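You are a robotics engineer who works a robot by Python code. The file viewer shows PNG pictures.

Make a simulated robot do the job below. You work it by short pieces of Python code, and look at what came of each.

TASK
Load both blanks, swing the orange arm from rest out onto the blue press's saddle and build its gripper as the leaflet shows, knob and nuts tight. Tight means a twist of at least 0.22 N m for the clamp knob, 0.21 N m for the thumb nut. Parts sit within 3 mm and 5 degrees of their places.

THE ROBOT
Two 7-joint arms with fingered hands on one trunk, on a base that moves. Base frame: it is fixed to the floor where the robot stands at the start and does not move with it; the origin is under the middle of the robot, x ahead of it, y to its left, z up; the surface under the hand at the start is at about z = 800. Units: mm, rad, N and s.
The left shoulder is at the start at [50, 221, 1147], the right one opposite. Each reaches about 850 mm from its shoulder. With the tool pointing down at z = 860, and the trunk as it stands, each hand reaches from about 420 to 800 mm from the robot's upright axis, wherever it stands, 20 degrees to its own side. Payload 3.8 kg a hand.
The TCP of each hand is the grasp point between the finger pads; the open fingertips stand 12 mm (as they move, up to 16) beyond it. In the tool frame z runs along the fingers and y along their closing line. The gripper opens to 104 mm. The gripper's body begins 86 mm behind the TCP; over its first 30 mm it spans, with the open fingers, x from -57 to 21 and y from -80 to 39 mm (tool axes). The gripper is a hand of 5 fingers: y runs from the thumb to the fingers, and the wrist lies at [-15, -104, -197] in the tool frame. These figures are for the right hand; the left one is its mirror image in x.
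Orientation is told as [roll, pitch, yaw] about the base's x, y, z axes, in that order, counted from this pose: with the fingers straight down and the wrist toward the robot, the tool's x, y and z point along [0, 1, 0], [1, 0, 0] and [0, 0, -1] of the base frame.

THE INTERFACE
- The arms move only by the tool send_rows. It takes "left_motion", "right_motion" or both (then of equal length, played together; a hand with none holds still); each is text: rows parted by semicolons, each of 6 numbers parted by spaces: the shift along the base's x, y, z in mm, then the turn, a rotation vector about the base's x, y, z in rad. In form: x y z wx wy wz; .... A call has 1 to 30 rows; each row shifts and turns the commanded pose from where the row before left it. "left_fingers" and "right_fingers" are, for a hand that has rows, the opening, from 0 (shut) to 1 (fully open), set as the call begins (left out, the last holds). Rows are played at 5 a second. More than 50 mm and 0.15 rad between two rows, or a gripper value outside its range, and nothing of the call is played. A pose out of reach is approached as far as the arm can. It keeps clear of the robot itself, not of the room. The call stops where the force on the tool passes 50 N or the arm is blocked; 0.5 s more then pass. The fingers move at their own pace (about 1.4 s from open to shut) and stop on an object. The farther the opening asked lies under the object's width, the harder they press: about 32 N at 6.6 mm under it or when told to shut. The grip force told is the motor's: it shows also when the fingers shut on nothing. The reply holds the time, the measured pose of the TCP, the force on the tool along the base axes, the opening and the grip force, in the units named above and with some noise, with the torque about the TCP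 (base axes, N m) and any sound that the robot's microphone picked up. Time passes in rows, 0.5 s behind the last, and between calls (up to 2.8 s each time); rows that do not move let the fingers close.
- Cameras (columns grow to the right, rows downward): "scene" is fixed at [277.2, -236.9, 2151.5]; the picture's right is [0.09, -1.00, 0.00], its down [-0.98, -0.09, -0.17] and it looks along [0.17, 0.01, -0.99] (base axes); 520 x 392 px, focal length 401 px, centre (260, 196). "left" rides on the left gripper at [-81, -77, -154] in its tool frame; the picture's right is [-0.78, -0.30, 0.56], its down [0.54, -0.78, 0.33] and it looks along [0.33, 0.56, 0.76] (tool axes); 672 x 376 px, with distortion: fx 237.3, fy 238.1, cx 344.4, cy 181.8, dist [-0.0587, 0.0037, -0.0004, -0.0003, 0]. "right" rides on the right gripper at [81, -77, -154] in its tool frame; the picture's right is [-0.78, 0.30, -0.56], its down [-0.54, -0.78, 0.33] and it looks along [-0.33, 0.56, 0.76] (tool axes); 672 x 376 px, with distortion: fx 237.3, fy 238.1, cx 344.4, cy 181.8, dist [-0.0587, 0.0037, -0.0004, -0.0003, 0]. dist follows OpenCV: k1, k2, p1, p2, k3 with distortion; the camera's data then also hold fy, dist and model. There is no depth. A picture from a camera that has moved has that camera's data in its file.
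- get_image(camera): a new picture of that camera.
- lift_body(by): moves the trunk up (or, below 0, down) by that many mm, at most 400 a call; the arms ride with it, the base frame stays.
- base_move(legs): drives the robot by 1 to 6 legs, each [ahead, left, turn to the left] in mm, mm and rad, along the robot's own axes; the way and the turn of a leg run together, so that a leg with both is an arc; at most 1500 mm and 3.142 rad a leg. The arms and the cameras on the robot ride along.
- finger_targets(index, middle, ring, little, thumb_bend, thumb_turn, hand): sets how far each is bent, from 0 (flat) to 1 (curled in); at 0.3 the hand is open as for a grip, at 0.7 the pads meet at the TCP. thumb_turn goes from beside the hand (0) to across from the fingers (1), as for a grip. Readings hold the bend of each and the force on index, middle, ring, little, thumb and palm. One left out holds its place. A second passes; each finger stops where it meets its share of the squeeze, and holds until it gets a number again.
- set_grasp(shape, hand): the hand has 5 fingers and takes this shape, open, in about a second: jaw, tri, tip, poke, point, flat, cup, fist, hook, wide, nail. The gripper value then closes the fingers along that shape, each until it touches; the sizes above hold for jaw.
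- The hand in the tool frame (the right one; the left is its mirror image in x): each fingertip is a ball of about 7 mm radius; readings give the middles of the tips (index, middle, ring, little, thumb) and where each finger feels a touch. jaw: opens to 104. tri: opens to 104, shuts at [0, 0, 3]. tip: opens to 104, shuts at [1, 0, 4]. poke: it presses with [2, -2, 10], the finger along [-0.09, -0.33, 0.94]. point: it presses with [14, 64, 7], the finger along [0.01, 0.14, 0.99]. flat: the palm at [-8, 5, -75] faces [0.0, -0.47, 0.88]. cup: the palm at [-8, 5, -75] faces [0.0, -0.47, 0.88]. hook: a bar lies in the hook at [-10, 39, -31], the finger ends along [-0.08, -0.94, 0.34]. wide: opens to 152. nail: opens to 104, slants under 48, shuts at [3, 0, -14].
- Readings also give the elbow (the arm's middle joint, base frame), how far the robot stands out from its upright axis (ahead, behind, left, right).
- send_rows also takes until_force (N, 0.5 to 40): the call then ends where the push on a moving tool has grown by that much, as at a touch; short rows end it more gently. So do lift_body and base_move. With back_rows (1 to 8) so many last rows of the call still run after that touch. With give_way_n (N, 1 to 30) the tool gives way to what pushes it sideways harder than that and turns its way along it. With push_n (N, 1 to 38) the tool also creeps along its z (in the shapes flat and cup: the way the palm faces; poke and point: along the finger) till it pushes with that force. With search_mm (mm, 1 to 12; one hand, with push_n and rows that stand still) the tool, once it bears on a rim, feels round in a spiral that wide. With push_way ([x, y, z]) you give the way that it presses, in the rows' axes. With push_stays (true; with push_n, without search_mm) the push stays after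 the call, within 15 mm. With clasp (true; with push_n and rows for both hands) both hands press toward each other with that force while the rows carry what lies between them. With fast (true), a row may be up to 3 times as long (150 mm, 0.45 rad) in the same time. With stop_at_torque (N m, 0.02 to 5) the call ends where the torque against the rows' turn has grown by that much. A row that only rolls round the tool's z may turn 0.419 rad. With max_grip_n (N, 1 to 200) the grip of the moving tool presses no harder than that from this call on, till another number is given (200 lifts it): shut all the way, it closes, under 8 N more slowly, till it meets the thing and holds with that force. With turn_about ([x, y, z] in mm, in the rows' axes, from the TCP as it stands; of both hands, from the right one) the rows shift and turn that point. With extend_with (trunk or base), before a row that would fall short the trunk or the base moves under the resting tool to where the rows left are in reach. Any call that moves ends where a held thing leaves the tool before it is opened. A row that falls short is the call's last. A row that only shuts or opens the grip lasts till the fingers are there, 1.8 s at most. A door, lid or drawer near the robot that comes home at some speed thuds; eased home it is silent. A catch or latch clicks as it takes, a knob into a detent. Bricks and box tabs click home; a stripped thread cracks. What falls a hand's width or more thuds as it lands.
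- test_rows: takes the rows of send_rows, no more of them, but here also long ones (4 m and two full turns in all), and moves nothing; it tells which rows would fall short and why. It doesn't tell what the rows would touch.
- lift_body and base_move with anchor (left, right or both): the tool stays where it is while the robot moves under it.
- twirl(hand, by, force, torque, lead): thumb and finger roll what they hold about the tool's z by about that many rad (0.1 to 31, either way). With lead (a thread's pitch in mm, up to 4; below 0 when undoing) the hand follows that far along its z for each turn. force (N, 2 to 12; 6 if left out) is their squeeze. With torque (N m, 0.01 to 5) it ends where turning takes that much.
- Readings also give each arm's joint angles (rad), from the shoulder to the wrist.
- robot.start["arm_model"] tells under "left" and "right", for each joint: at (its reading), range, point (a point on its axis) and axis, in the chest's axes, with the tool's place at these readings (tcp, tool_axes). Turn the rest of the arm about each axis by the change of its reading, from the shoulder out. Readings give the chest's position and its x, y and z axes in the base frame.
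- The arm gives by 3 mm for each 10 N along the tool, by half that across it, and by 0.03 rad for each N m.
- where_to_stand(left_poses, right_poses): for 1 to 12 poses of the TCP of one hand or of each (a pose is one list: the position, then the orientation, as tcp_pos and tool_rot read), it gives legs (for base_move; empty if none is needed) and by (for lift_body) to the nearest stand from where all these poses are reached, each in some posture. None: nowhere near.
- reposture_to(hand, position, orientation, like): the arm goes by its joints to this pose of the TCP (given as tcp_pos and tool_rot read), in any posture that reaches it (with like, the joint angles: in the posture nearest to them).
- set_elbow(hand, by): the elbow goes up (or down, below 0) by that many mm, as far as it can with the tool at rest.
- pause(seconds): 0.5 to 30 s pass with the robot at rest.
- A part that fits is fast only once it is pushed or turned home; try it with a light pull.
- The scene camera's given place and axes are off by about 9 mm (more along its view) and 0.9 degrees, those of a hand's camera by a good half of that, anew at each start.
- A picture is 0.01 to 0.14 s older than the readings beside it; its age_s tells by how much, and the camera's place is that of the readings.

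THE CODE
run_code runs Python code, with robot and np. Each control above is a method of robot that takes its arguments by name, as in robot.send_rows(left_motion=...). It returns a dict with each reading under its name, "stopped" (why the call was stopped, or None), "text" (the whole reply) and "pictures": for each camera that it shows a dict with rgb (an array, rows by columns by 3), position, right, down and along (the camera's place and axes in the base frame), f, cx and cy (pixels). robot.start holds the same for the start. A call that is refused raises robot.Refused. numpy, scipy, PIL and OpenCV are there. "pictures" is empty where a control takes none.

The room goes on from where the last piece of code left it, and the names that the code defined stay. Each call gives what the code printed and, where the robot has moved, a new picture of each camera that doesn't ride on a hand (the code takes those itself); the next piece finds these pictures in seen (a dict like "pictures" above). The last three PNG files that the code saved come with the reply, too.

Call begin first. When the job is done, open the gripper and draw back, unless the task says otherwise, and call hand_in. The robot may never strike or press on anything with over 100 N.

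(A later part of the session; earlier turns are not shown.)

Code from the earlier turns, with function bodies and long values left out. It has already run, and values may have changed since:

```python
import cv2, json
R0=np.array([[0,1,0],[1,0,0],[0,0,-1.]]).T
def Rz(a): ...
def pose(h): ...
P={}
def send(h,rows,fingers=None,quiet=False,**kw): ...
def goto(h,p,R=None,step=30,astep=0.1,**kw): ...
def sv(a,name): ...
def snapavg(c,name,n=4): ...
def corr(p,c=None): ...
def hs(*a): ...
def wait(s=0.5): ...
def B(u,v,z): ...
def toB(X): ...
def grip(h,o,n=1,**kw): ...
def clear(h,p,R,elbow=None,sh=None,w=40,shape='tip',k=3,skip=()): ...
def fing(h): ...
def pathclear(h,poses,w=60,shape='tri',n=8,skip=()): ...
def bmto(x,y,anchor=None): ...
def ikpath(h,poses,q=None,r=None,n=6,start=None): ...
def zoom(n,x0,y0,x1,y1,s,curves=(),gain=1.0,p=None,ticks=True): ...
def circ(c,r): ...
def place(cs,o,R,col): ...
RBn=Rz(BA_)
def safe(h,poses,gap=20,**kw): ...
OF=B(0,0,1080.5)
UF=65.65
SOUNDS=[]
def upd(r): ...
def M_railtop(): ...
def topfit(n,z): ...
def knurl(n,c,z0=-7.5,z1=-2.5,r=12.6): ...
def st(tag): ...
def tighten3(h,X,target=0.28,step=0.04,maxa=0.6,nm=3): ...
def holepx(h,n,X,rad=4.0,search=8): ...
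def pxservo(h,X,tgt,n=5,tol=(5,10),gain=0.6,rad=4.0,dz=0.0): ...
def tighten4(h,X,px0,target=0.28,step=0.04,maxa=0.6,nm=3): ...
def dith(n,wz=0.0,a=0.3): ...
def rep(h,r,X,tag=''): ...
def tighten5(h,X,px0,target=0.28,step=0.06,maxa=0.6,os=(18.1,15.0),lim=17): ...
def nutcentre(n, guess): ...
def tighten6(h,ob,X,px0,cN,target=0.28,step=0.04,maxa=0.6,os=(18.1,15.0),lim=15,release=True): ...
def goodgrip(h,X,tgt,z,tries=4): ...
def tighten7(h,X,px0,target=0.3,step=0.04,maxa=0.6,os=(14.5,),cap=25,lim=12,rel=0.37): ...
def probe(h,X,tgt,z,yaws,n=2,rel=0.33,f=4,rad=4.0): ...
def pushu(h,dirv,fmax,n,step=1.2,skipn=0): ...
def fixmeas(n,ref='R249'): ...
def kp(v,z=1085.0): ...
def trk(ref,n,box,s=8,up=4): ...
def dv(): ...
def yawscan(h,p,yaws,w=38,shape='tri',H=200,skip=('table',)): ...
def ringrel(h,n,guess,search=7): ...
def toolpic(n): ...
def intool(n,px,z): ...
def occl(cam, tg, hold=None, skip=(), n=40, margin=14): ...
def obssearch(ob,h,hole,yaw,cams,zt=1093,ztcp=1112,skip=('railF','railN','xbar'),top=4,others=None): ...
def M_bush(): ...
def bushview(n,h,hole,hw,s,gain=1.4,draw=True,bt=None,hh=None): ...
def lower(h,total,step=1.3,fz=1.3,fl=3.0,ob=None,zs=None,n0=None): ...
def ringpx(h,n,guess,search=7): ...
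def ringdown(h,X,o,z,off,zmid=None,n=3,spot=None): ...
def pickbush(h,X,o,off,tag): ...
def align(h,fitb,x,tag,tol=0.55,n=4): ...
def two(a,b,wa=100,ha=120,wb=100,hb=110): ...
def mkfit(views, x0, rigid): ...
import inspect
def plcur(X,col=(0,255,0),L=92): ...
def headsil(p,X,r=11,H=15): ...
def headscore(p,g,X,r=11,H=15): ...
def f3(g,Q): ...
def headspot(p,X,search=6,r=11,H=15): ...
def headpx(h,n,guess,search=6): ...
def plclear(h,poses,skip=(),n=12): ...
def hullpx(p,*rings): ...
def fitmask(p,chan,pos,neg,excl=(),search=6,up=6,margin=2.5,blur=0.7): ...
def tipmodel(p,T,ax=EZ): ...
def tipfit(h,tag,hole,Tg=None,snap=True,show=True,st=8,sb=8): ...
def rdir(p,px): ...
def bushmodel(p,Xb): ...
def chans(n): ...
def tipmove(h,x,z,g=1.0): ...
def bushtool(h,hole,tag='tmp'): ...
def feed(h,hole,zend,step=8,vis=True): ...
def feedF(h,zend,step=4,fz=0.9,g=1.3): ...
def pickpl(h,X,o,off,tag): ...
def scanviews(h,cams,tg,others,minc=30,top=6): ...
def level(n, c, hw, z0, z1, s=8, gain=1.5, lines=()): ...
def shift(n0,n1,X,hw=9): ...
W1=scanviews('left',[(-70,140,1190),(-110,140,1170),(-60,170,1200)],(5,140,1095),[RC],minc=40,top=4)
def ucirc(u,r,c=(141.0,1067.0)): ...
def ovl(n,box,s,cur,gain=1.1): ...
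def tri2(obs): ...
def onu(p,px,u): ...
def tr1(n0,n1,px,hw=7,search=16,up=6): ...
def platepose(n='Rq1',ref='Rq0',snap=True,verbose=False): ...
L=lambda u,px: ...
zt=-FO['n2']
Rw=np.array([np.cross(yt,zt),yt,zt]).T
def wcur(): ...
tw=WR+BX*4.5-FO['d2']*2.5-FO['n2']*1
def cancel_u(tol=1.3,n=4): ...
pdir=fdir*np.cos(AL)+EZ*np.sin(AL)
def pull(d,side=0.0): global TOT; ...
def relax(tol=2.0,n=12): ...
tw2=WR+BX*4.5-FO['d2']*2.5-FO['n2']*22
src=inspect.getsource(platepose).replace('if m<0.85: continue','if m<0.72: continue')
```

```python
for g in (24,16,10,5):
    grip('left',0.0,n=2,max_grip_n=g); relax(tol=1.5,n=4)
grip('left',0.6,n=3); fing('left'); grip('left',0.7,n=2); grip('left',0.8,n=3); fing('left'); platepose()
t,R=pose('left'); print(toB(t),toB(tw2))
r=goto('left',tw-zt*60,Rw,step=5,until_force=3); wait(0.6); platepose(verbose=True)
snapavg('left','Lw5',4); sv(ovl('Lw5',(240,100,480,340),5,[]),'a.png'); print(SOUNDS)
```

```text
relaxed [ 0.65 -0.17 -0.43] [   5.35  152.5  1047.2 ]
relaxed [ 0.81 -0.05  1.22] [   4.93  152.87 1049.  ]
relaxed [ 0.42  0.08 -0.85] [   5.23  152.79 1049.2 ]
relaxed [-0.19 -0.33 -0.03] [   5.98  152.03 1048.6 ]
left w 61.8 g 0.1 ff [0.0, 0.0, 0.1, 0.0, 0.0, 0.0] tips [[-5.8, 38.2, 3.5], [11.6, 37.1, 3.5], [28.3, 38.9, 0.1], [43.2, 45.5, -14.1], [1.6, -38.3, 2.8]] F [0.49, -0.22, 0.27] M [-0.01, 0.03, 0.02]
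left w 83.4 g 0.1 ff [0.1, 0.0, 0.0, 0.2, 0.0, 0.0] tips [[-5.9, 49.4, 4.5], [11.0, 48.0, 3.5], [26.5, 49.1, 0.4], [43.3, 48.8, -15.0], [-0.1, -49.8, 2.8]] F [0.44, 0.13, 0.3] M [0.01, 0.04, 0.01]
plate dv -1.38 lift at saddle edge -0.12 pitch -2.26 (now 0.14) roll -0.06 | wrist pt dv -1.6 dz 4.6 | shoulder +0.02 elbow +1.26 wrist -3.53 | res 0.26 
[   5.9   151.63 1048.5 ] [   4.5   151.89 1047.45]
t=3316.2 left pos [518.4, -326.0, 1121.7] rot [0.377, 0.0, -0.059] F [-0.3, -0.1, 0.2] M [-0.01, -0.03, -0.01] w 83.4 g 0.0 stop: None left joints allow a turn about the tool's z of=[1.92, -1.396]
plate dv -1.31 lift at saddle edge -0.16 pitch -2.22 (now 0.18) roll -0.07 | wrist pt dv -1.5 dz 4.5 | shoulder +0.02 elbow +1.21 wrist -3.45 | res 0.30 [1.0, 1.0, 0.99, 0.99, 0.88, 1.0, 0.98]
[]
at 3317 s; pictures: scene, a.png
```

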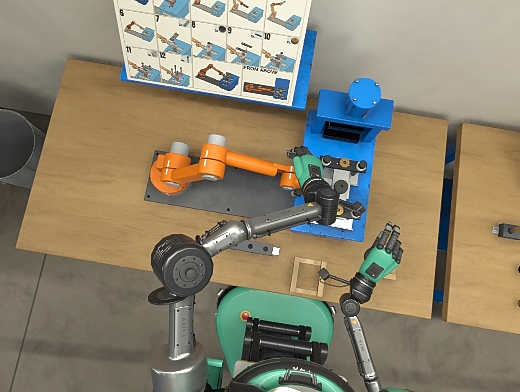

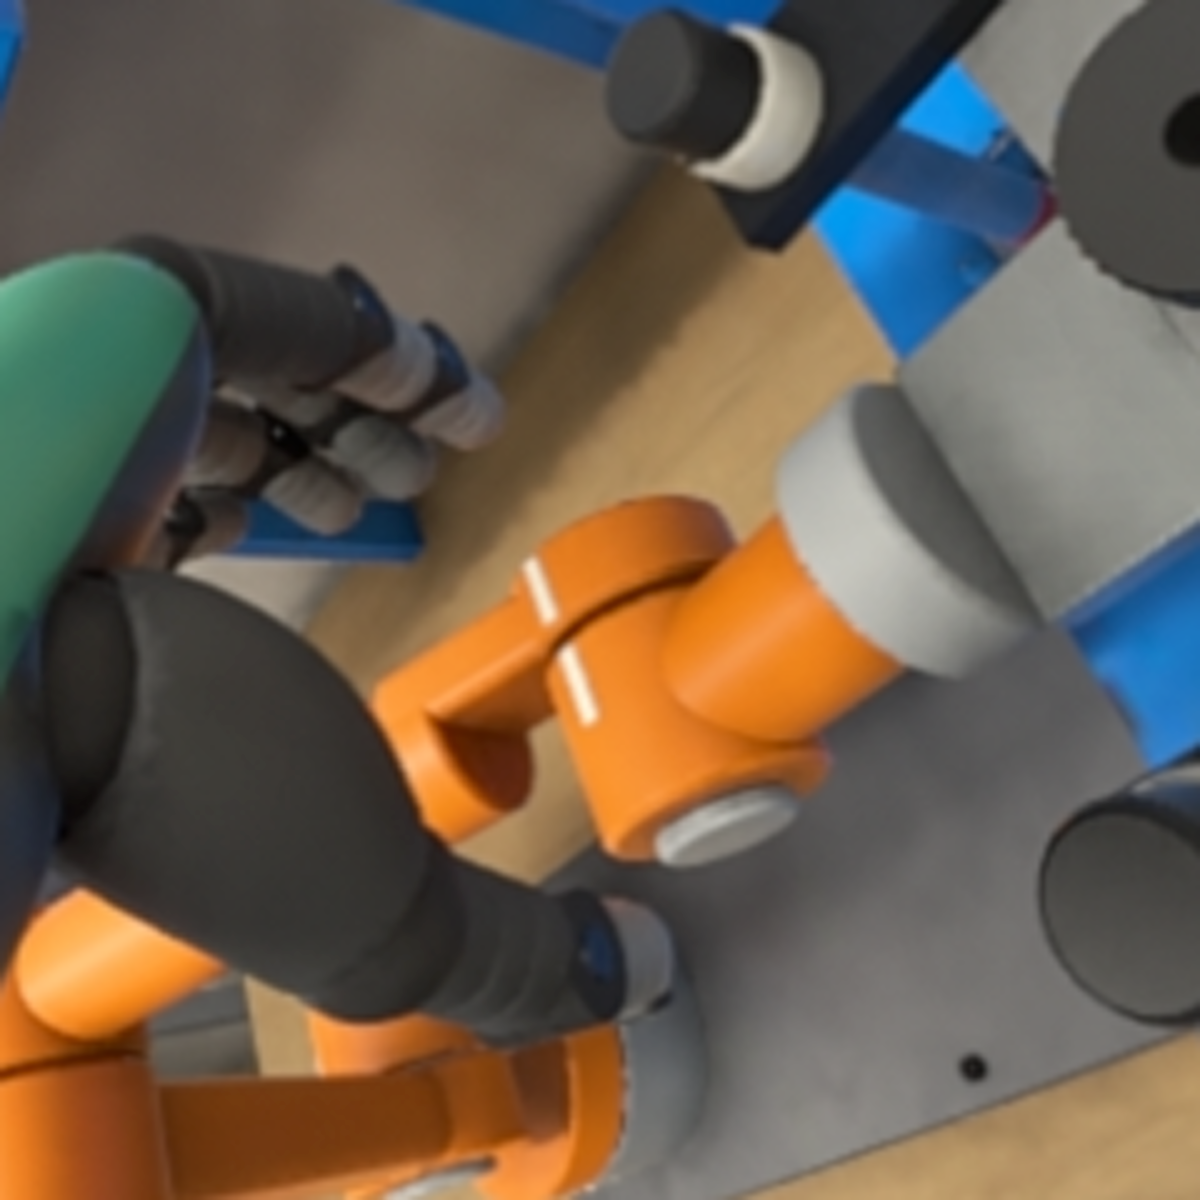

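```python
safe('left',[(tw-zt*100,Rw),(B(-20,200,1240),Rz(-0.4)@R0)],w=84,shape='jaw',minc=15)
upd(robot.set_grasp(shape='tri',hand='left')); grip('left',0.33,n=3,max_grip_n=5)
pc=pathclear('left',[W1[1][3]],w=35,shape='tri'); print(pc); assert pc[0][0]>35
safe('left',[W1[1][3]],w=35,shape='tri',minc=25); wait(0.6); snapavg('left','Lm3',5)
sv(hs(ovl('Lm1',(520,130,640,260),7,[]),ovl('Lm3',(520,130,640,260),7,[])),'a.png'); platepose()
RC=pose('right')
E2=scanviews('left',[(-70,420,1260),(-100,430,1240),(-40,400,1290),(-110,400,1280)],(5,372,1170),[RC],minc=40,top=4)
```

```text
hand gap (136, 'cam', 'finger')
left [ 517.4 -342.9 1160. ] elbow [258.8, -111.1, 1429.9] [(58, 'plFp', 'finger'), (67, 'plNp', 'thumb')]
left [ 499.1 -247.3 1240.9] elbow [194.1, 50.7, 1413.8] [(103, 'shelf', 'finger'), (112, 'o_fore', 'finger')]
[(70, 'shelf', 'finger')]
hand gap (159, 'cam', 'cam')
left [ 588.  -283.5 1221.6] elbow [224.2, 30.7, 1366.9] [(70, 'shelf', 'finger'), (88, 'o_fore', 'thumb')]
plate dv -1.35 lift at saddle edge -0.10 pitch -2.27 (now 0.13) roll -0.07 | wrist pt dv -1.6 dz 4.7 | shoulder +0.03 elbow +1.25 wrist -3.56 | res 0.29 
((-100, 430, 1240), (59, 'o_el', 'cam'), np.float64(0.45)) [  76.37  387.49 1297.38] [ 1.2  -0.55 -1.56]
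((-100, 430, 1240), (61, 'o_el', 'cam'), np.float64(0.74)) [  46.44  326.25 1303.23] [ 1.38 -0.17 -1.86]
((-70, 420, 1260), (56, 'o_el', 'cam'), np.float64(0.82)) [  81.27  305.58 1275.22] [ 1.12 -0.12 -1.87]
((-70, 420, 1260), (63, 'o_el', 'cam'), np.float64(1.06)) [  54.23  276.35 1248.36] [ 0.95 -0.15 -2.06]
at 3327 s; pictures: scene, a.png
```

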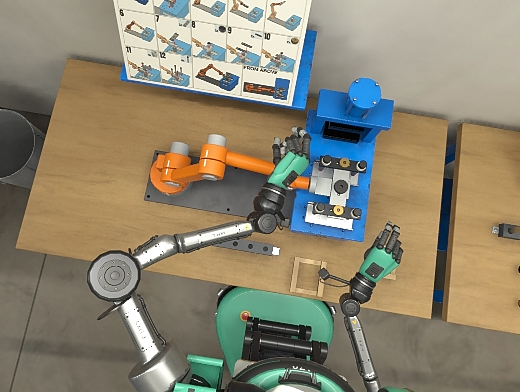

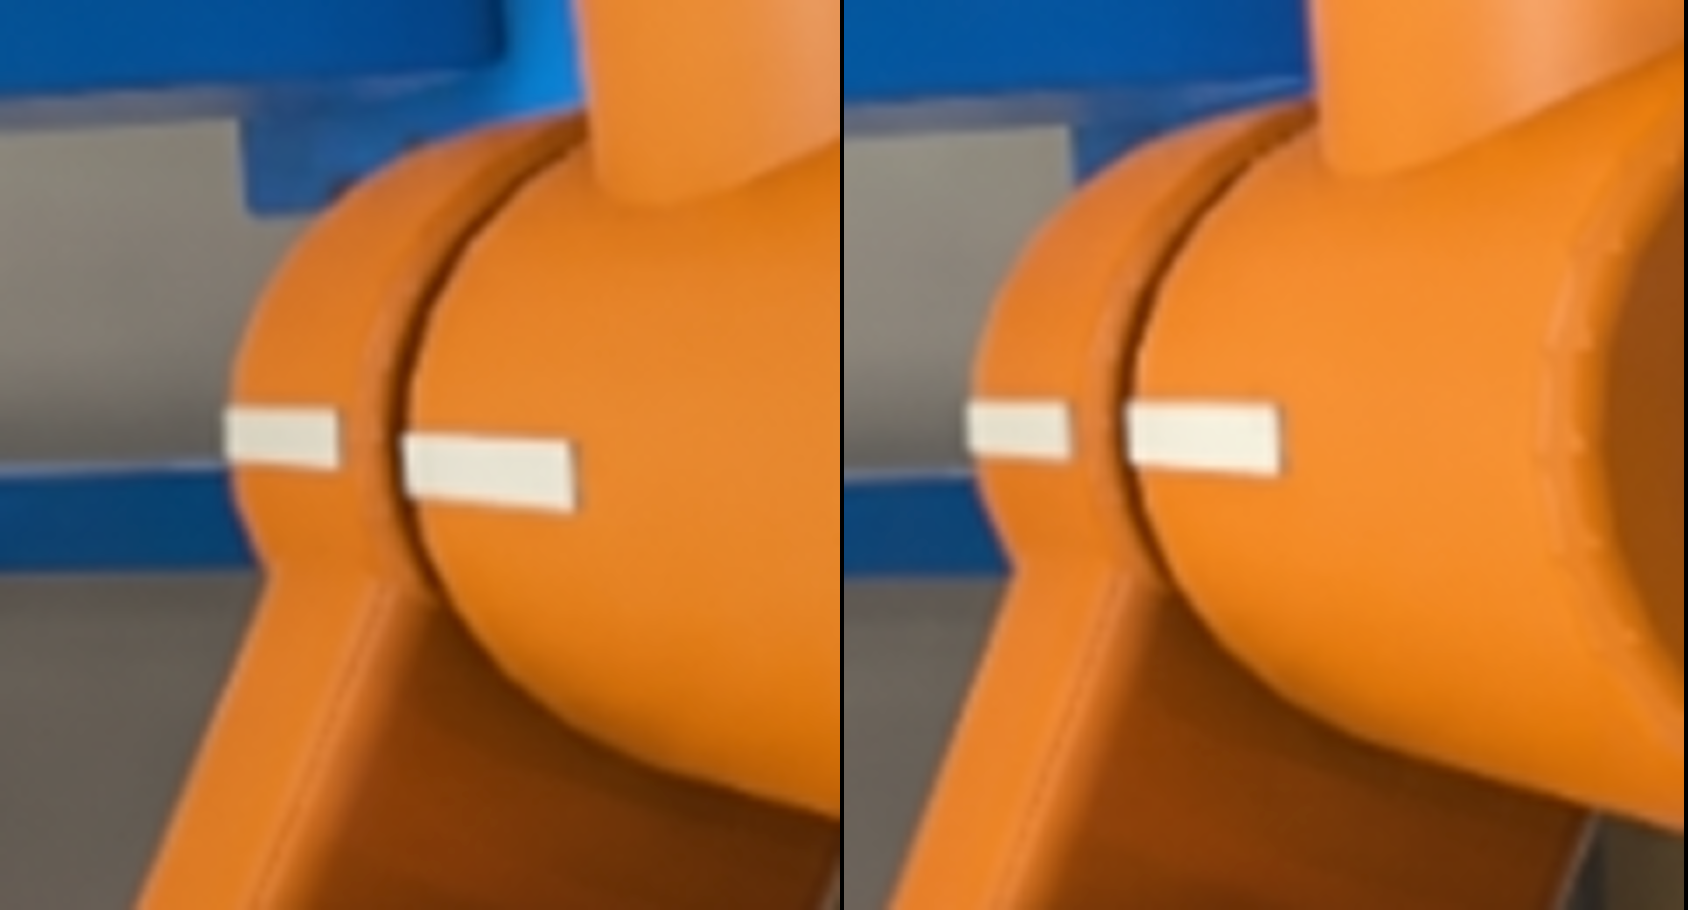

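```python
safe('left',[E2[0][3]],w=35,shape='tri',minc=25); wait(0.6); snapavg('left','Lm4',5)
sv(zoom('Lm4',372,0,672,376,4,ticks=False),'a.png')
S2=scanviews('left',[(-130,560,1120),(-90,590,1140),(-160,520,1100),(-60,560,1200),(-180,480,1150)],(0,505,960),[RC],minc=45,top=8)
```

```text
hand gap (188, 'cam', 'cam')
left [ 606.   -66.6 1297.7] elbow [108.4, 122.7, 1249.8] [(92, 'shelf', 'thumb'), (94, 'o_el', 'cam')]
((-130, 560, 1120), (53, 'o_el', 'finger'), np.float64(0.36)) [  52.51  506.34 1123.82] [ 0.99 -0.25 -1.49]
((-160, 520, 1100), (71, 'o_el', 'finger'), np.float64(0.43)) [  27.17  542.87 1125.47] [ 1.06 -0.4  -1.11]
((-130, 560, 1120), (76, 'shelf', 'finger'), np.float64(0.45)) [  59.85  566.6  1109.07] [ 0.79 -0.47 -1.09]
((-160, 520, 1100), (87, 'o_el', 'finger'), np.float64(0.72)) [  12.96  599.26 1103.18] [ 0.79 -0.62 -0.69]
((-130, 560, 1120), (77, 'shelf', 'finger'), np.float64(0.79)) [  47.38  617.13 1081.57] [ 0.51 -0.57 -0.64]
((-180, 480, 1150), (91, 'shelf', 'thumb'), np.float64(1.05)) [ -38.25  606.12 1135.69] [ 0.86 -0.3  -0.44]
((-160, 520, 1100), (89, 'o_el', 'finger'), np.float64(1.08)) [ -13.59  637.45 1068.75] [ 0.42 -0.71 -0.2 ]
((-130, 560, 1120), (82, 'shelf', 'finger'), np.float64(1.14)) [  20.28  651.61 1047.69] [ 0.21 -0.56 -0.2 ]
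at 3331 s; pictures: scene, a.png
```

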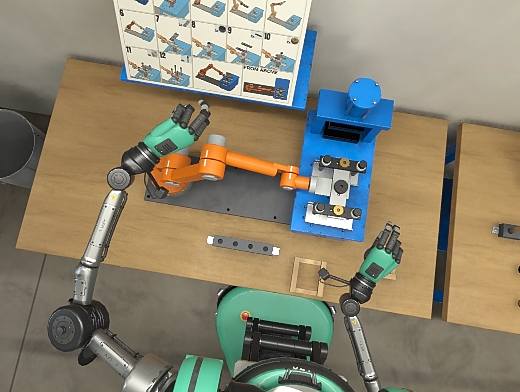

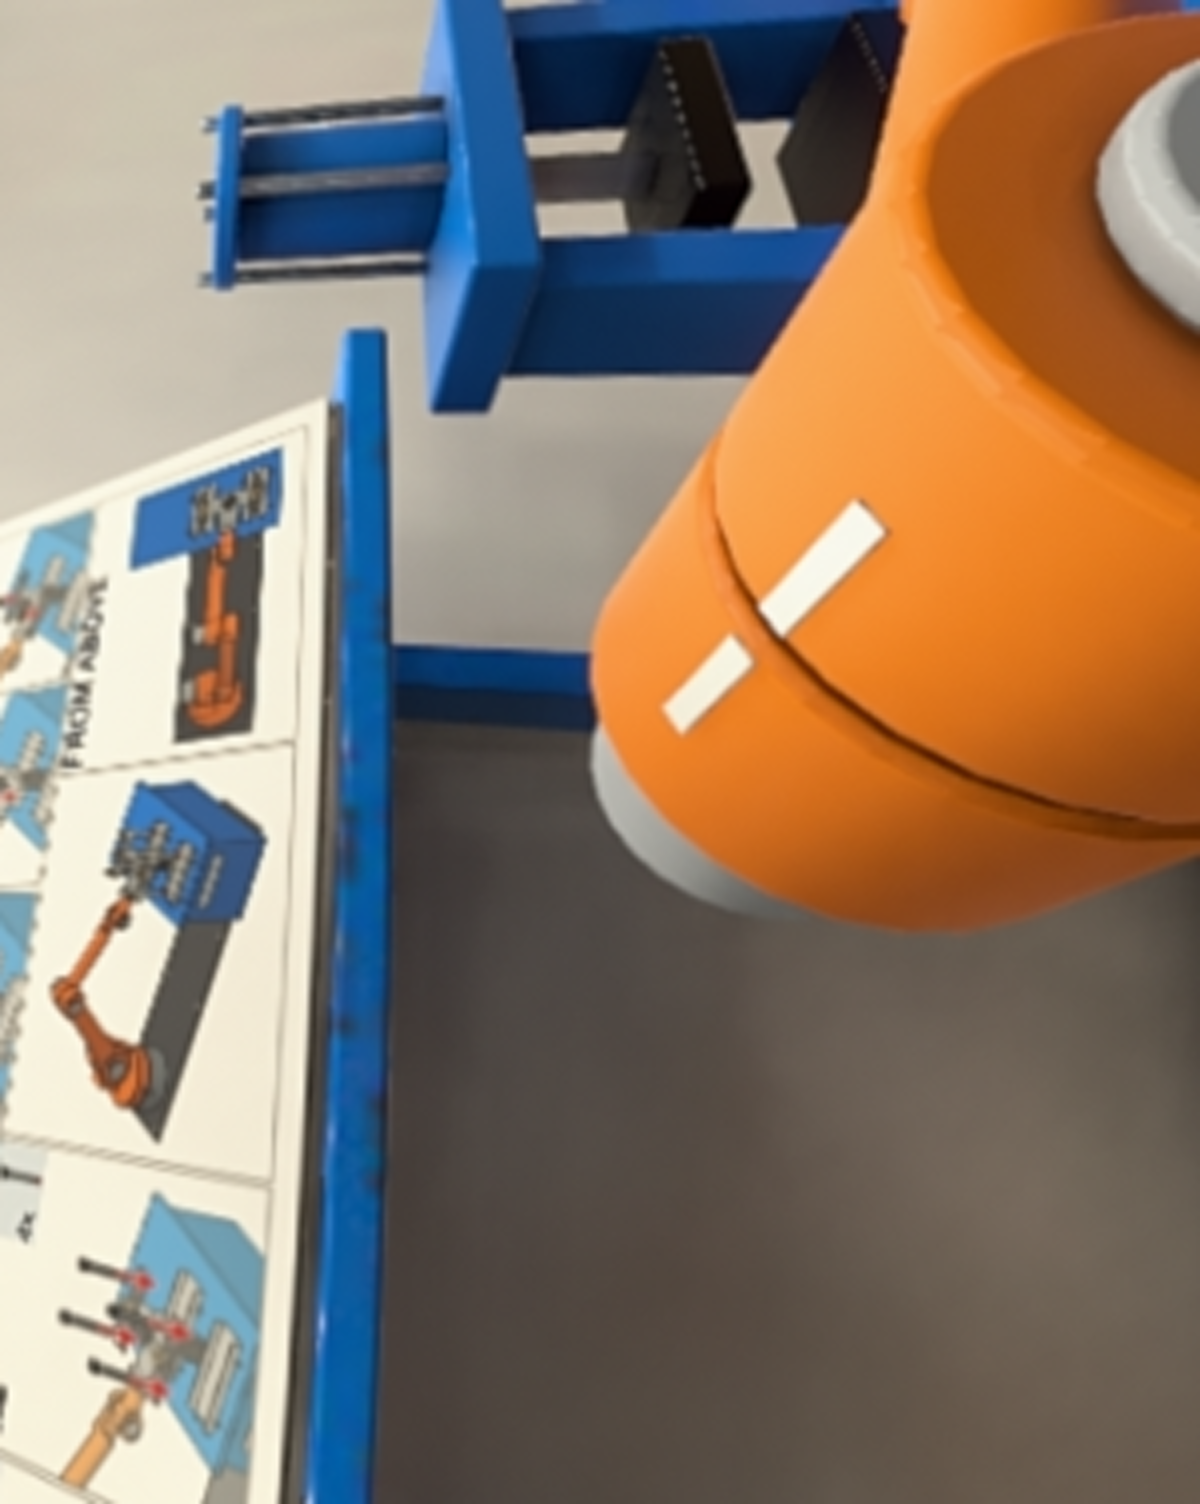

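```python
ps_=S2[1][3]; q,pts,mm=ikpath('left',[ps_]); print(mm,pts[3],clear('left',*ps_,pts[3],pts[1],w=35,shape='tri'))
safe('left',[ps_],w=35,shape='tri',minc=25); wait(0.6); snapavg('left','Lm5',5)
sv(zoom('Lm5',372,0,672,376,4,ticks=False),'a.png')
```

```text
0.8996099303568814 [  32.57  144.3  1240.68] [(92, 'o_up', 'finger'), (102, 'o_el', 'finger'), (113, 'shelf', 'finger')]
hand gap (436, 'cam', 'cam')
left [ 566.5   92.1 1124.5] elbow [32.1, 141.7, 1241.1] [(92, 'o_up', 'finger'), (102, 'o_el', 'finger')]
at 3334 s; pictures: scene, a.png
```

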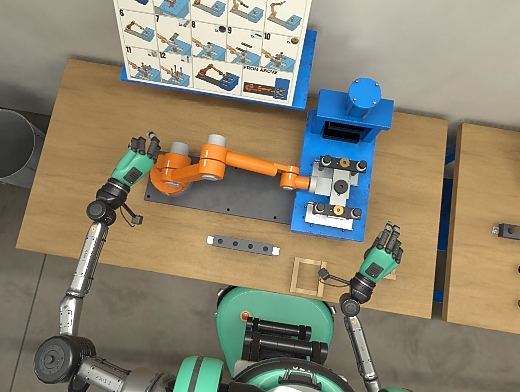

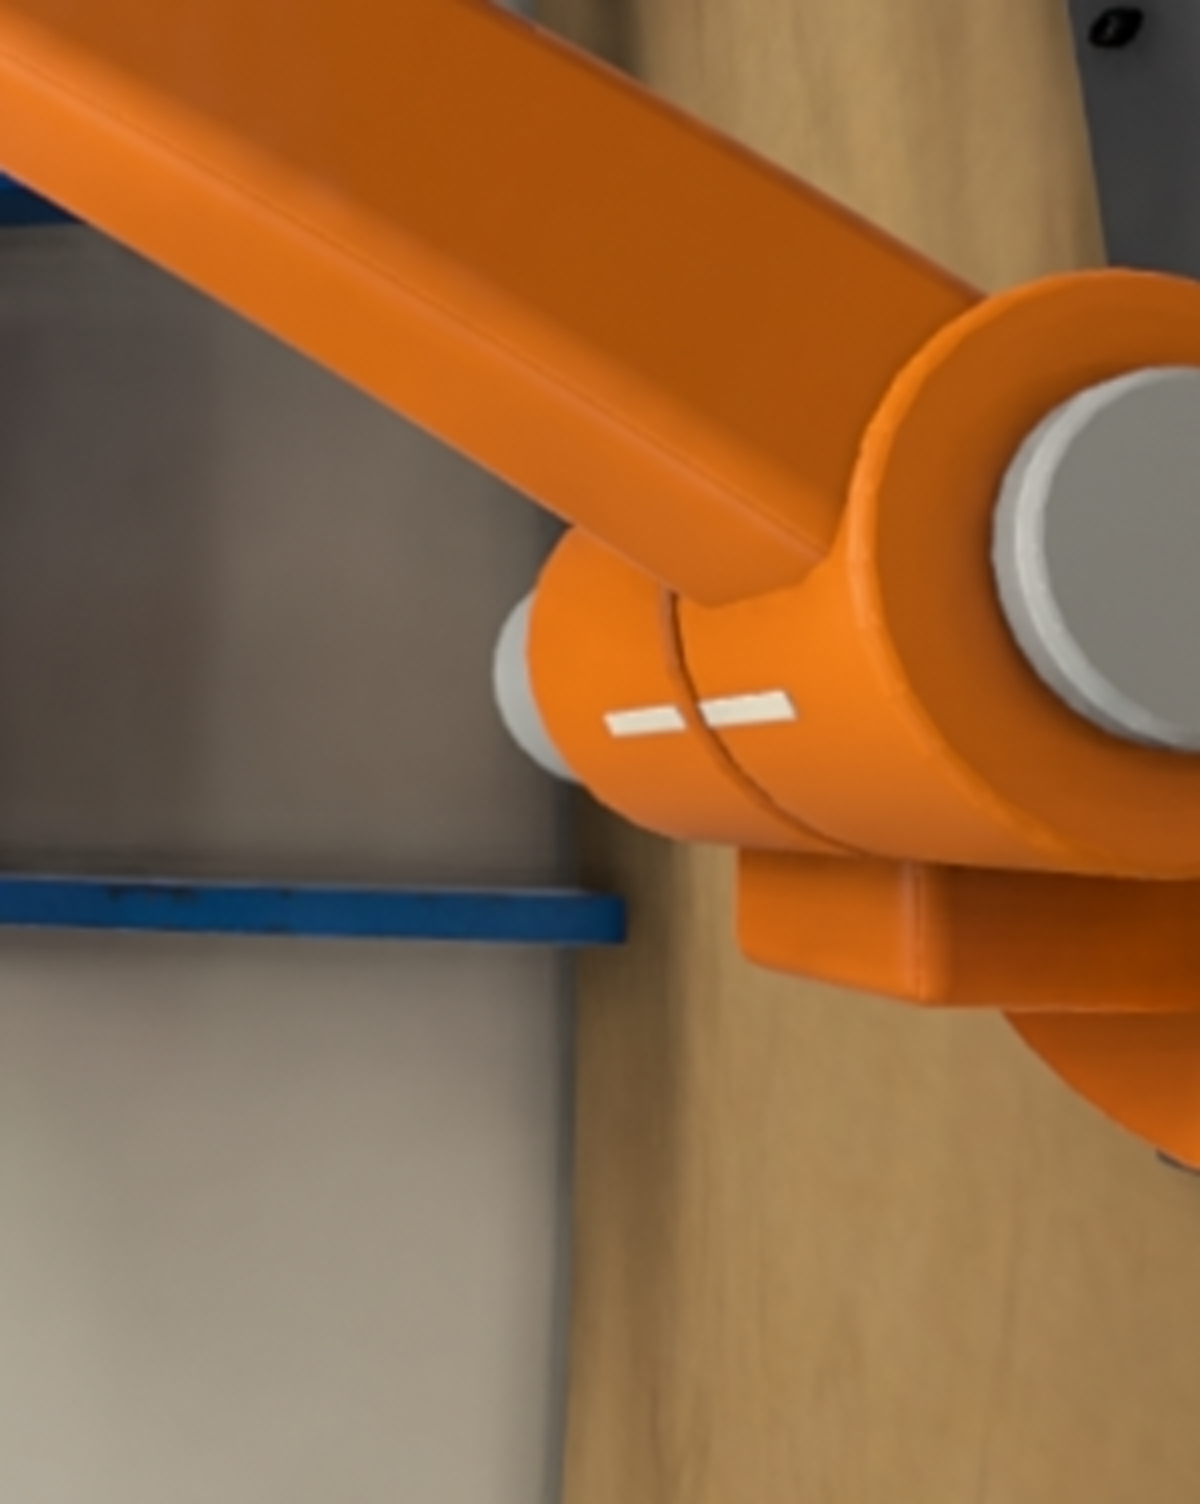

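```python
t,R=pose('left'); cam=corr('Lm5')['position']
T1=scanviews('left',[(-190,520,1060),(-200,500,1020),(-190,560,1040)],(-55,514,860),[RC],minc=50,top=3)
ps_=T1[0][3]; assert T1[0][1][0]>40
safe('left',[ps_],w=35,shape='tri',minc=25); wait(0.6); snapavg('left','Lm6',5)
sv(zoom('Lm6',372,0,672,376,3,ticks=False),'a.png')
```

```text
((-200, 500, 1020), (59, 'o_sh', 'finger'), np.float64(0.38)) [ -29.53  584.46 1016.66] [ 0.86 -0.44 -0.7 ]
((-190, 520, 1060), (72, 'o_sh', 'finger'), np.float64(0.44)) [ -18.2   594.53 1026.28] [ 0.7  -0.37 -0.69]
((-190, 560, 1040), (82, 'o_sh', 'finger'), np.float64(0.52)) [ -14.26  621.19 1000.29] [ 0.55 -0.51 -0.66]
hand gap (450, 'cam', 'cam')
left [ 510.9  136.6 1018.3] elbow [-14.3, 125.9, 1182.3] [(60, 'o_sh', 'finger'), (67, 'o_up', 'finger')]
at 3336 s; pictures: scene, a.png
```

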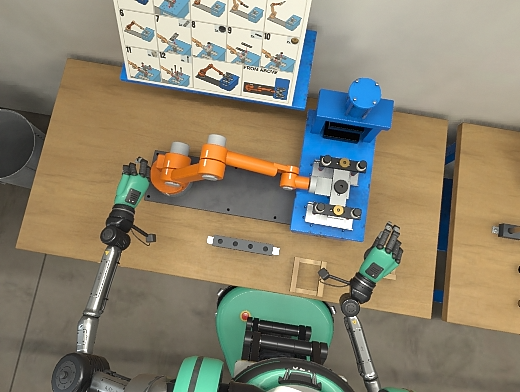

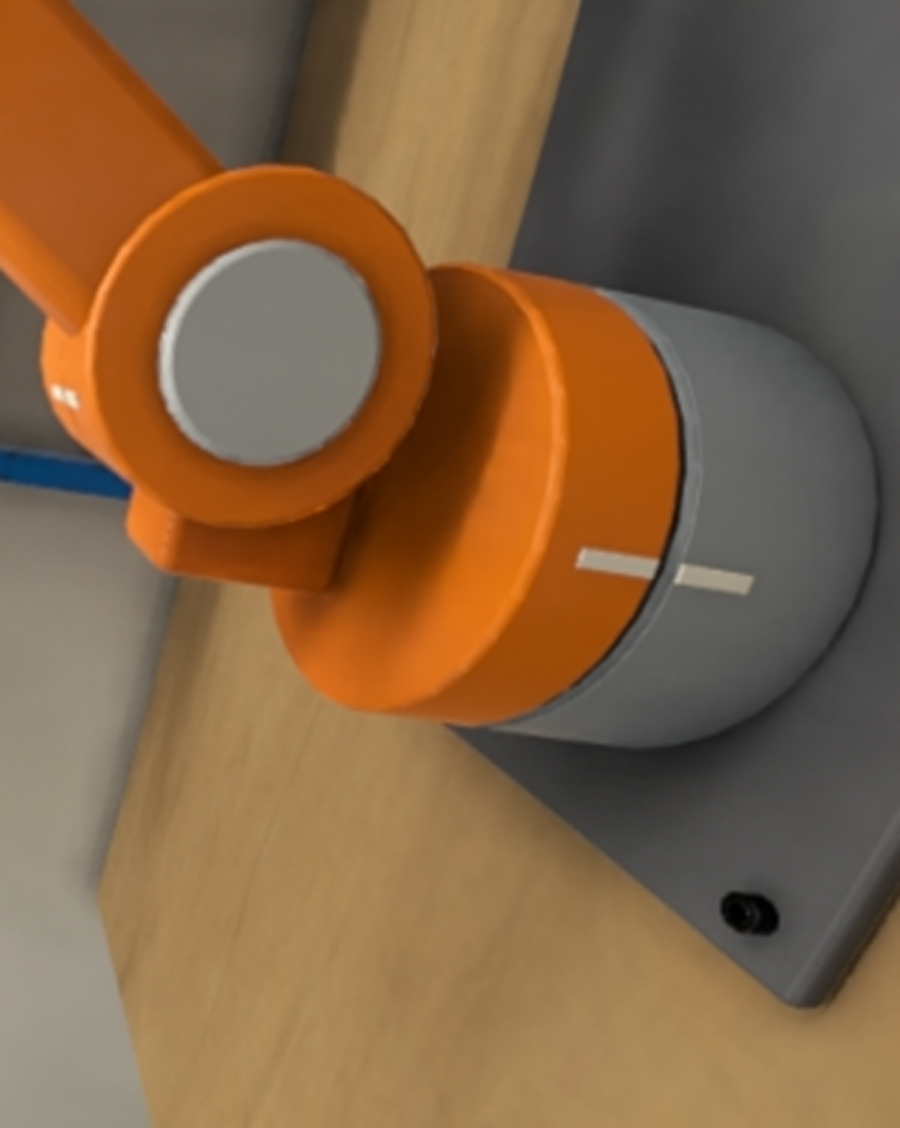

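```python
t,R=pose('left')
ps=[(t+np.array([-50,10,90]),R),(B(-190,470,1200),Rz(-0.4)@R0)]
pc=pathclear('left',ps,w=35,shape='tri'); print(pc,ikpath('left',ps)[2]); assert min(c[0] for c in pc)>40
safe('left',ps,w=35,shape='tri',minc=25)
platepose()
t,R=pose('right')
ps=[(t+np.array([0,-50,100]),R),(B(-20,-150,1210),Rz(0.6)@R0),(B(40,-10,1185),Rz(0.8)@R0)]
pc=pathclear('right',ps,w=35,shape='tri'); print(pc,ikpath('right',ps)[2]); assert min(c[0] for c in pc)>30
safe('right',ps,w=35,shape='tri',minc=25); wait(0.6); snapavg('right','Rz1',6)
cur=[]
for u_ in (-UF,UF):
    cur+=place(M_railtop()[:1],OF+RBn@np.array([u_,0,0]),RBn,(255,0,0))+place([circ((0,0,24.5),13)],OF+RBn@np.array([u_,0,0]),RBn,(0,255,0))
    for v_ in (-47.5,47.5): cur+=place([circ((0,0,0),11)],B(u_,v_,1117.5),RBn,(0,255,0))
    cur+=place([np.array([[-30,-70,0],[30,-70,0],[30,70,0],[-30,70,0],[-30,-70,0]])],B(u_,0,991.5),RBn,(255,255,0))
cur+=place([circ((0,0,24.5),18)],OF,RBn,(0,255,0))
sv(zoom('Rz1',40,80,400,376,5,gain=1.2,ticks=False),'a.png'); sv(zoom('Rz1',40,80,400,376,5,cur,gain=1.2,ticks=False),'b.png')
```

```text
[(60, 'o_sh', 'finger'), (131, 'o_up', 'finger')] 0.020989060170550022
hand gap (439, 'cam', 'cam')
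left [ 461.9  146.5 1108. ] elbow [-65.3, 147.7, 1266.2] [(132, 'o_up', 'finger'), (145, 'o_sh', 'finger')]
left [ 344.8   32.3 1200.1] elbow [-38.8, 151.3, 1262.6] [(141, 'o_el', 'finger'), (149, 'o_up', 'finger')]
plate dv -1.25 lift at saddle edge -0.14 pitch -2.29 (now 0.11) roll -0.12 | wrist pt dv -1.5 dz 4.7 | shoulder +0.05 elbow +1.22 wrist -3.56 | res 0.30 
[(69, 'railN', 'finger'), (127, 'railN', 'thumb'), (59, 'cyl', 'knuckle')] 0.04053815535981187
hand gap (441, 'cam', 'cam')
right [ 403.3 -635.6 1168.6] elbow [-101.0, -633.3, 1034.7] [(125, 'railN', 'thumb'), (128, 'plNm', 'thumb')]
right [ 478.7 -598.9 1210.8] elbow [158.7, -760.8, 1203.4] [(130, 'plFm', 'finger'), (132, 'plNm', 'finger')]
right [ 544.3 -459.4 1184.8] elbow [226.3, -668.3, 1220.7] [(60, 'cyl', 'knuckle'), (72, 'plFp', 'finger')]
at 3349 s; pictures: scene, a.png, b.png
```

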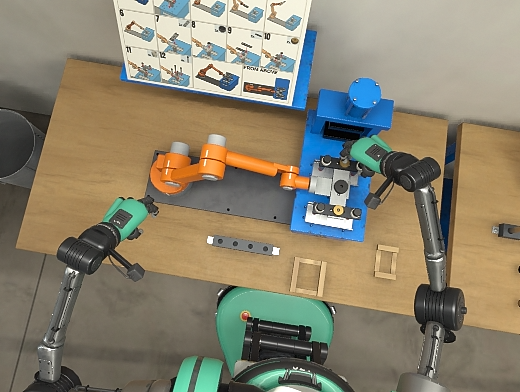

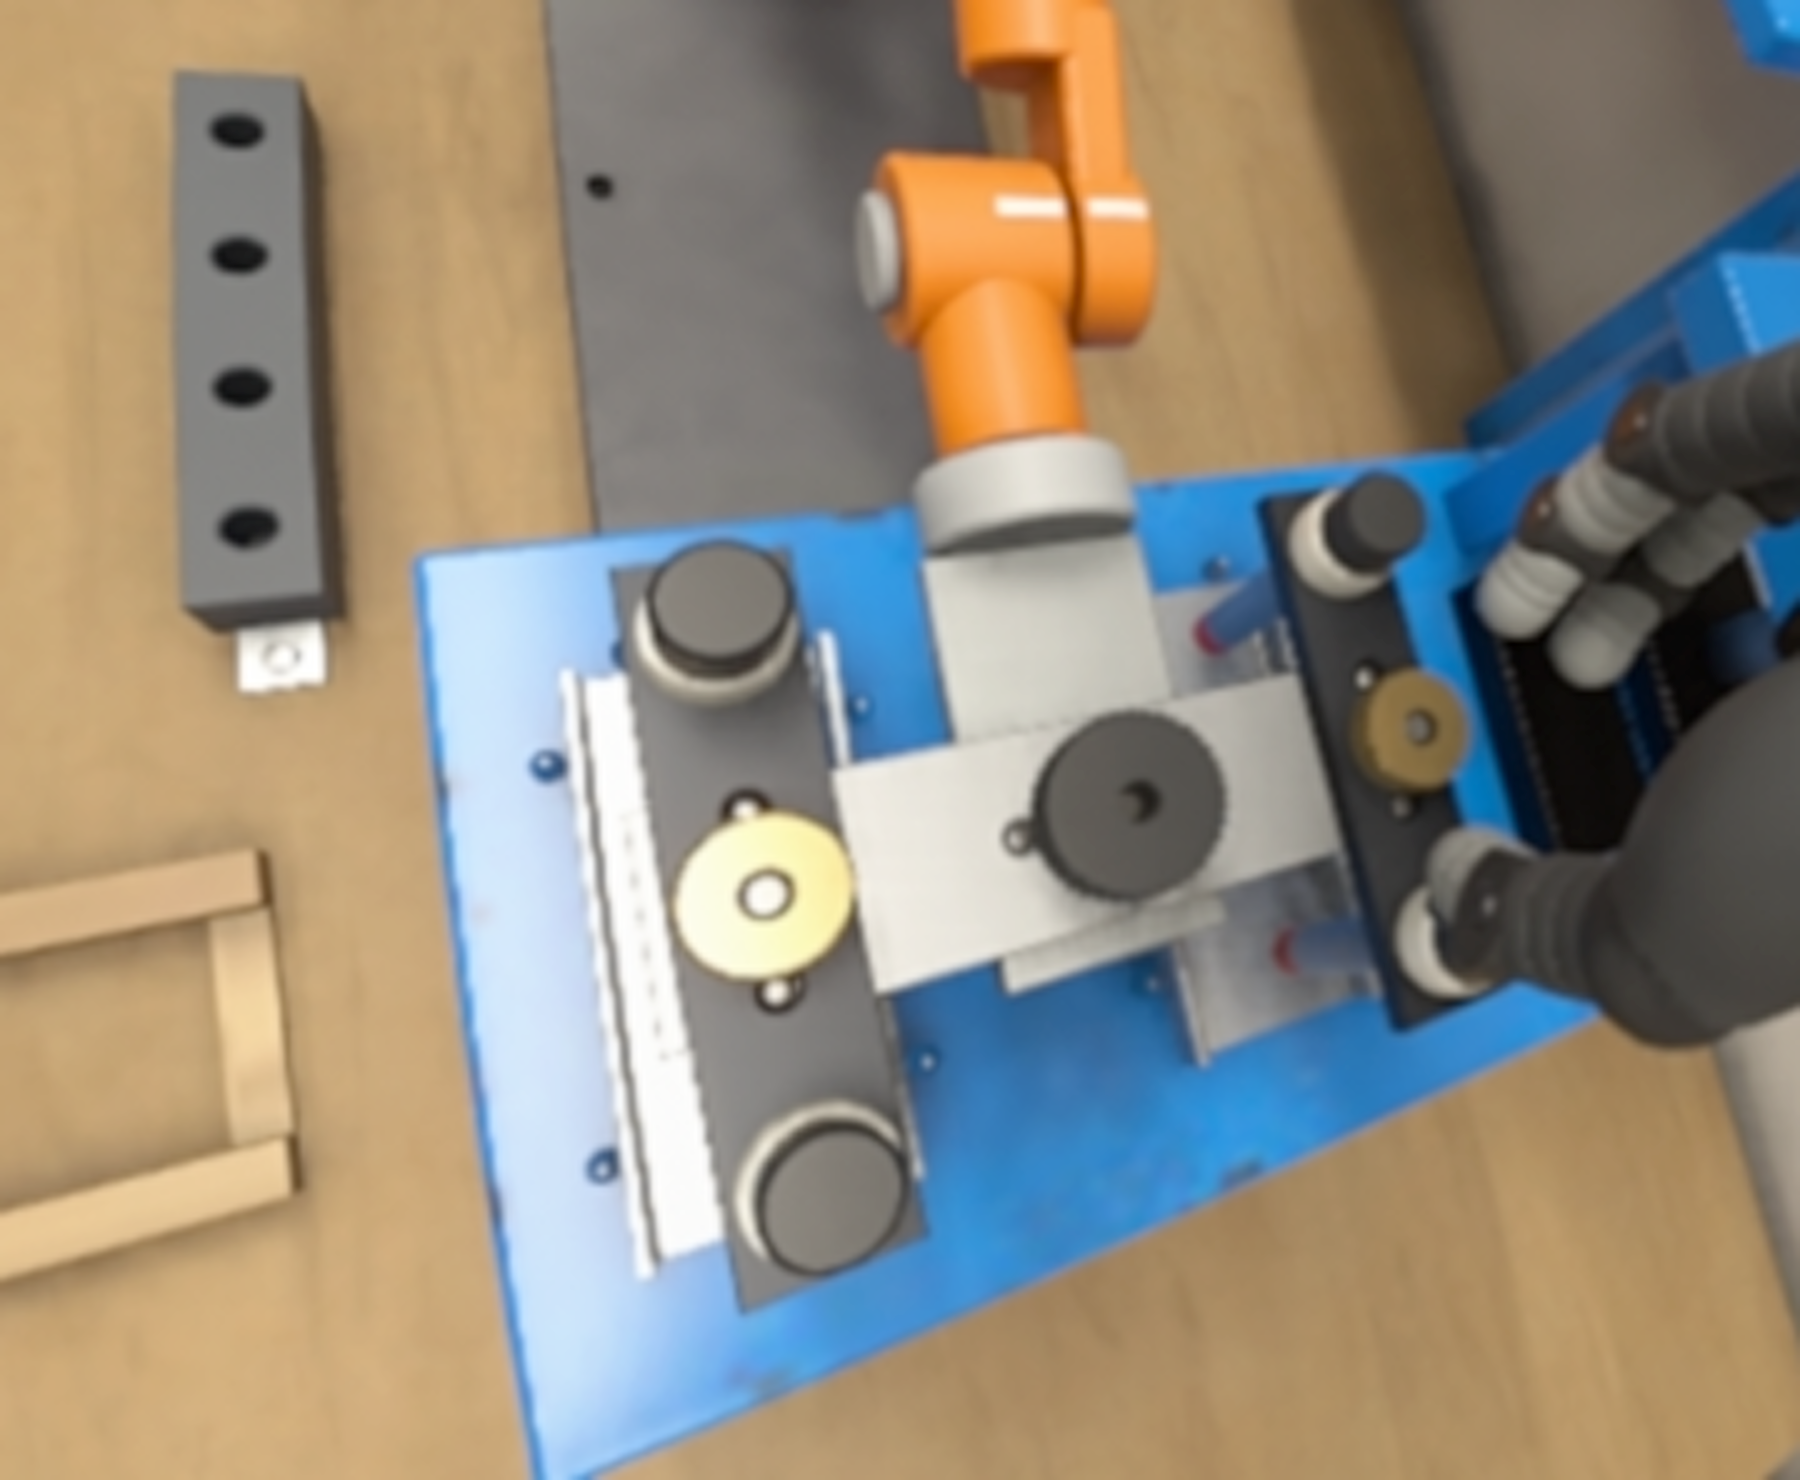

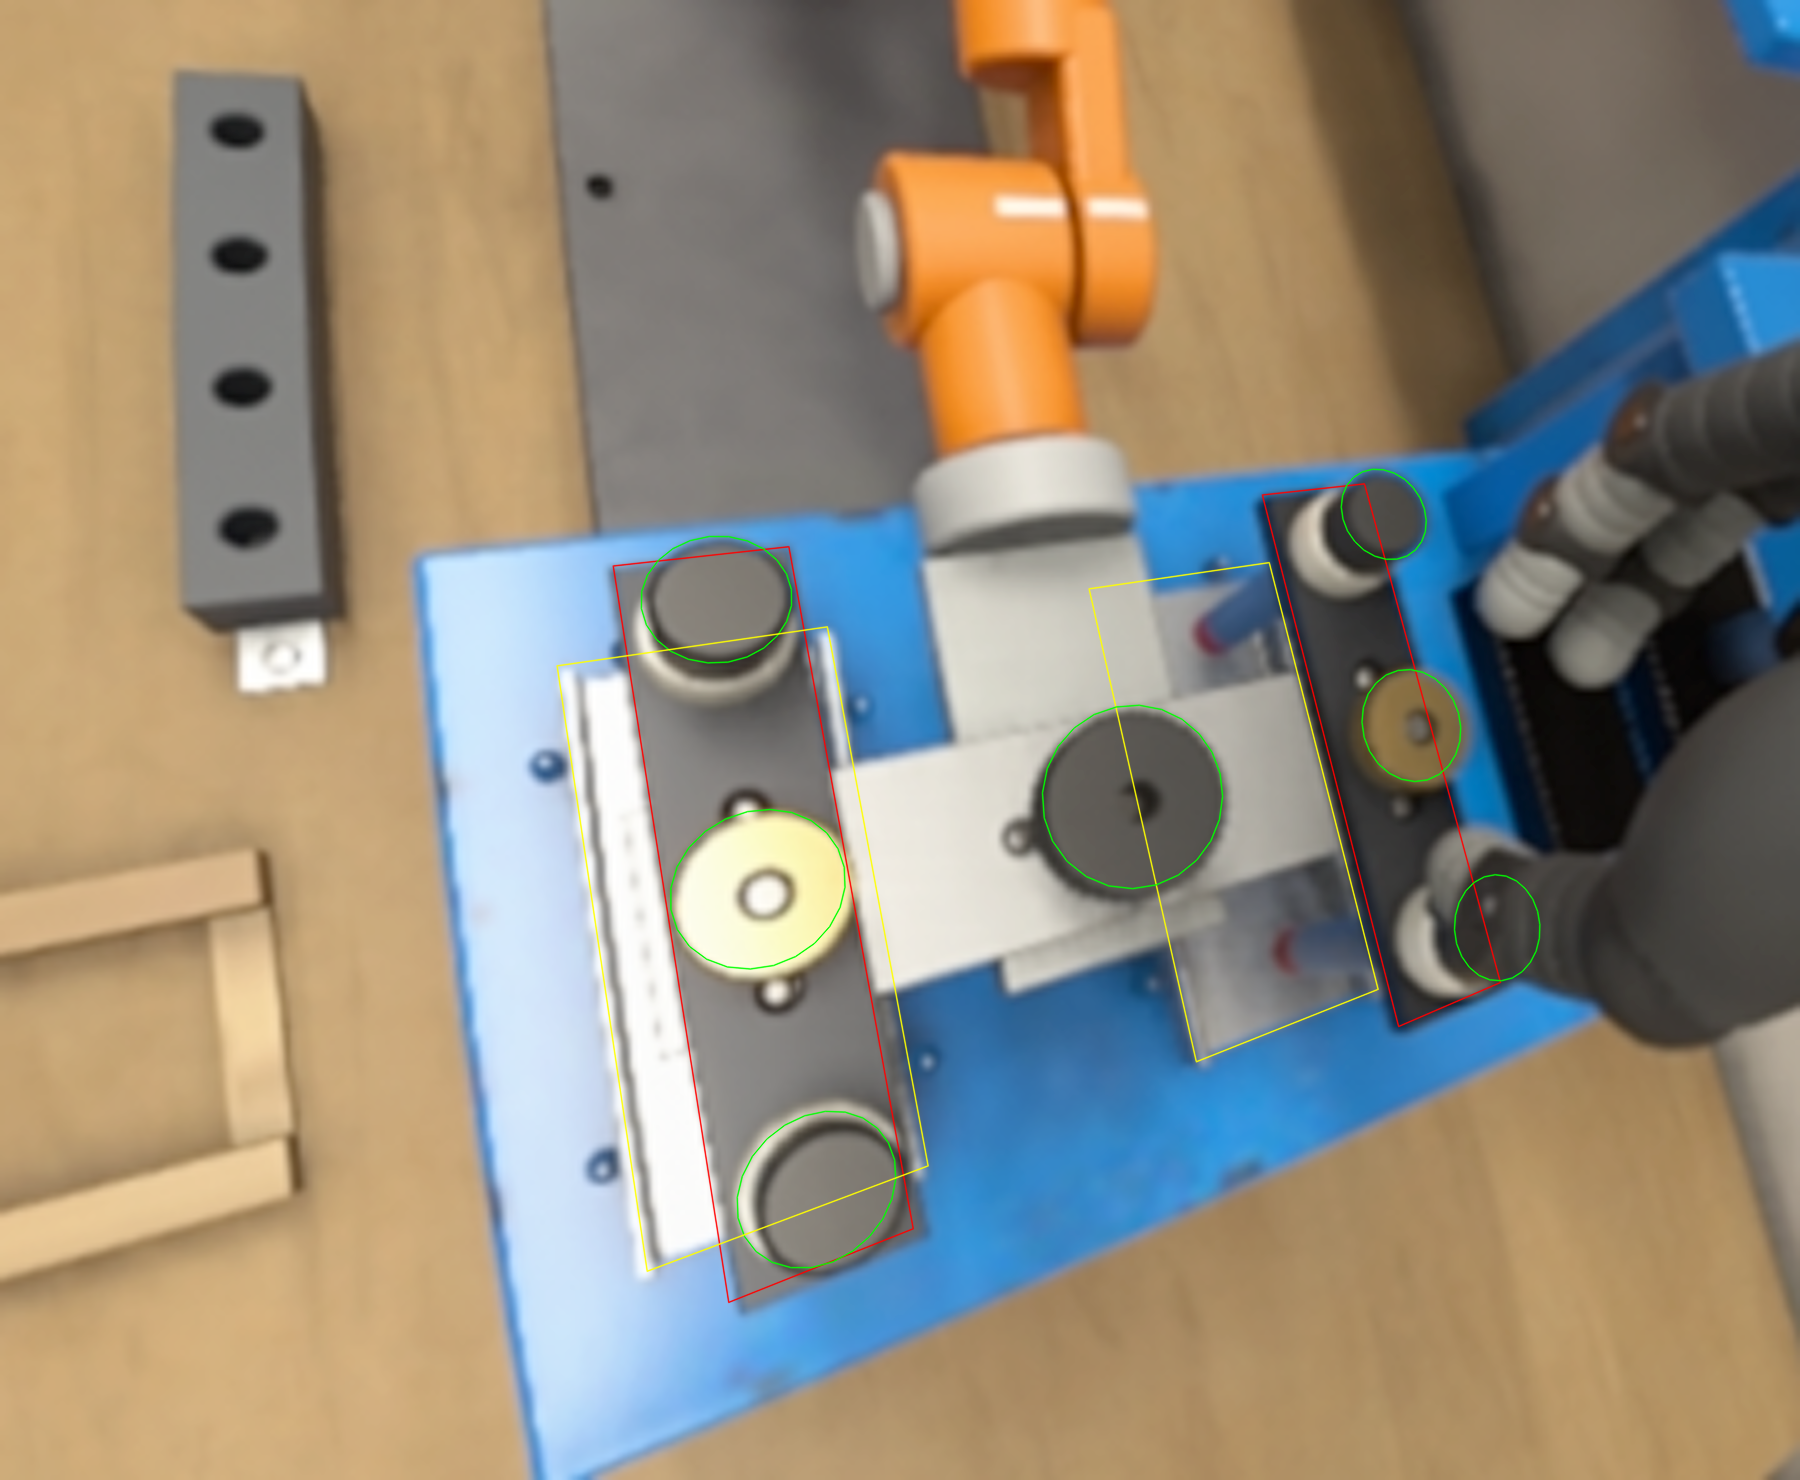

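```python
ps=[(B(-20,-150,1215),Rz(0.6)@R0),(B(-150,-260,1215),Rz(0.4)@R0)]
pc=pathclear('right',ps,w=35,shape='tri'); print(pc,ikpath('right',ps)[2]); assert min(c[0] for c in pc)>40
safe('right',ps,w=35,shape='tri',minc=25)
grip('right',1.0,n=6); grip('left',1.0,n=6)
r=bmto(-130,-356)
upd(robot.pause(seconds=3)); fing('left'); fing('right'); print(SOUNDS)
snapavg('scene','sEnd',4)
a=cv2.resize(robot.start['pictures']['scene']['rgb'],None,fx=1.9,fy=1.9,interpolation=cv2.INTER_CUBIC); b=cv2.resize(P['sEnd']['rgb'],None,fx=1.9,fy=1.9,interpolation=cv2.INTER_CUBIC)
sv(hs(a,b),'a.png')
```

```text
[(60, 'cyl', 'knuckle'), (133, 'plFm', 'finger')] 0.3217381313714798
hand gap (450, 'cam', 'cam')
right [ 477.8 -598.1 1214.8] elbow [161.8, -758.7, 1205.4] [(133, 'plFm', 'finger'), (135, 'plNm', 'finger')]
right [ 341.1 -700.8 1215.3] elbow [27.1, -830.9, 1184.8] [(213, 'plNm', 'finger'), (217, 'railN', 'finger')]
base [-129.8, -355.8, -0.047] stop None | L [ 253.3   33.1 1201.7] [-130.6, 151.2, 1264.2] [(214, 'o_el', 'finger'), (222, 'o_up', 'finger')] | R [ 249.4 -700.1 1215.8] [(256, 'plNm', 'finger')] [(405, 'table'), (457, 'bed')]
left w 101.8 g 0.1 ff [0.0, 0.0, 0.1, 0.0, 0.0, 0.0] tips [[-9.6, 59.1, 2.4], [8.7, 59.0, 3.3], [0.1, -60.8, 2.2]] F [-0.05, -0.03, 0.19] M [0.0, 0.0, 0.0]
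right w 99.0 g 0.1 ff [0.1, 0.0, 0.0, 0.0, 0.0, 0.0] tips [[9.5, 57.9, 2.6], [-9.3, 59.7, 4.9], [0.3, -58.9, 2.0]] F [0.04, -0.03, -0.04] M [0.01, 0.0, 0.02]
[]
at 3366 s; pictures: scene, a.png
```

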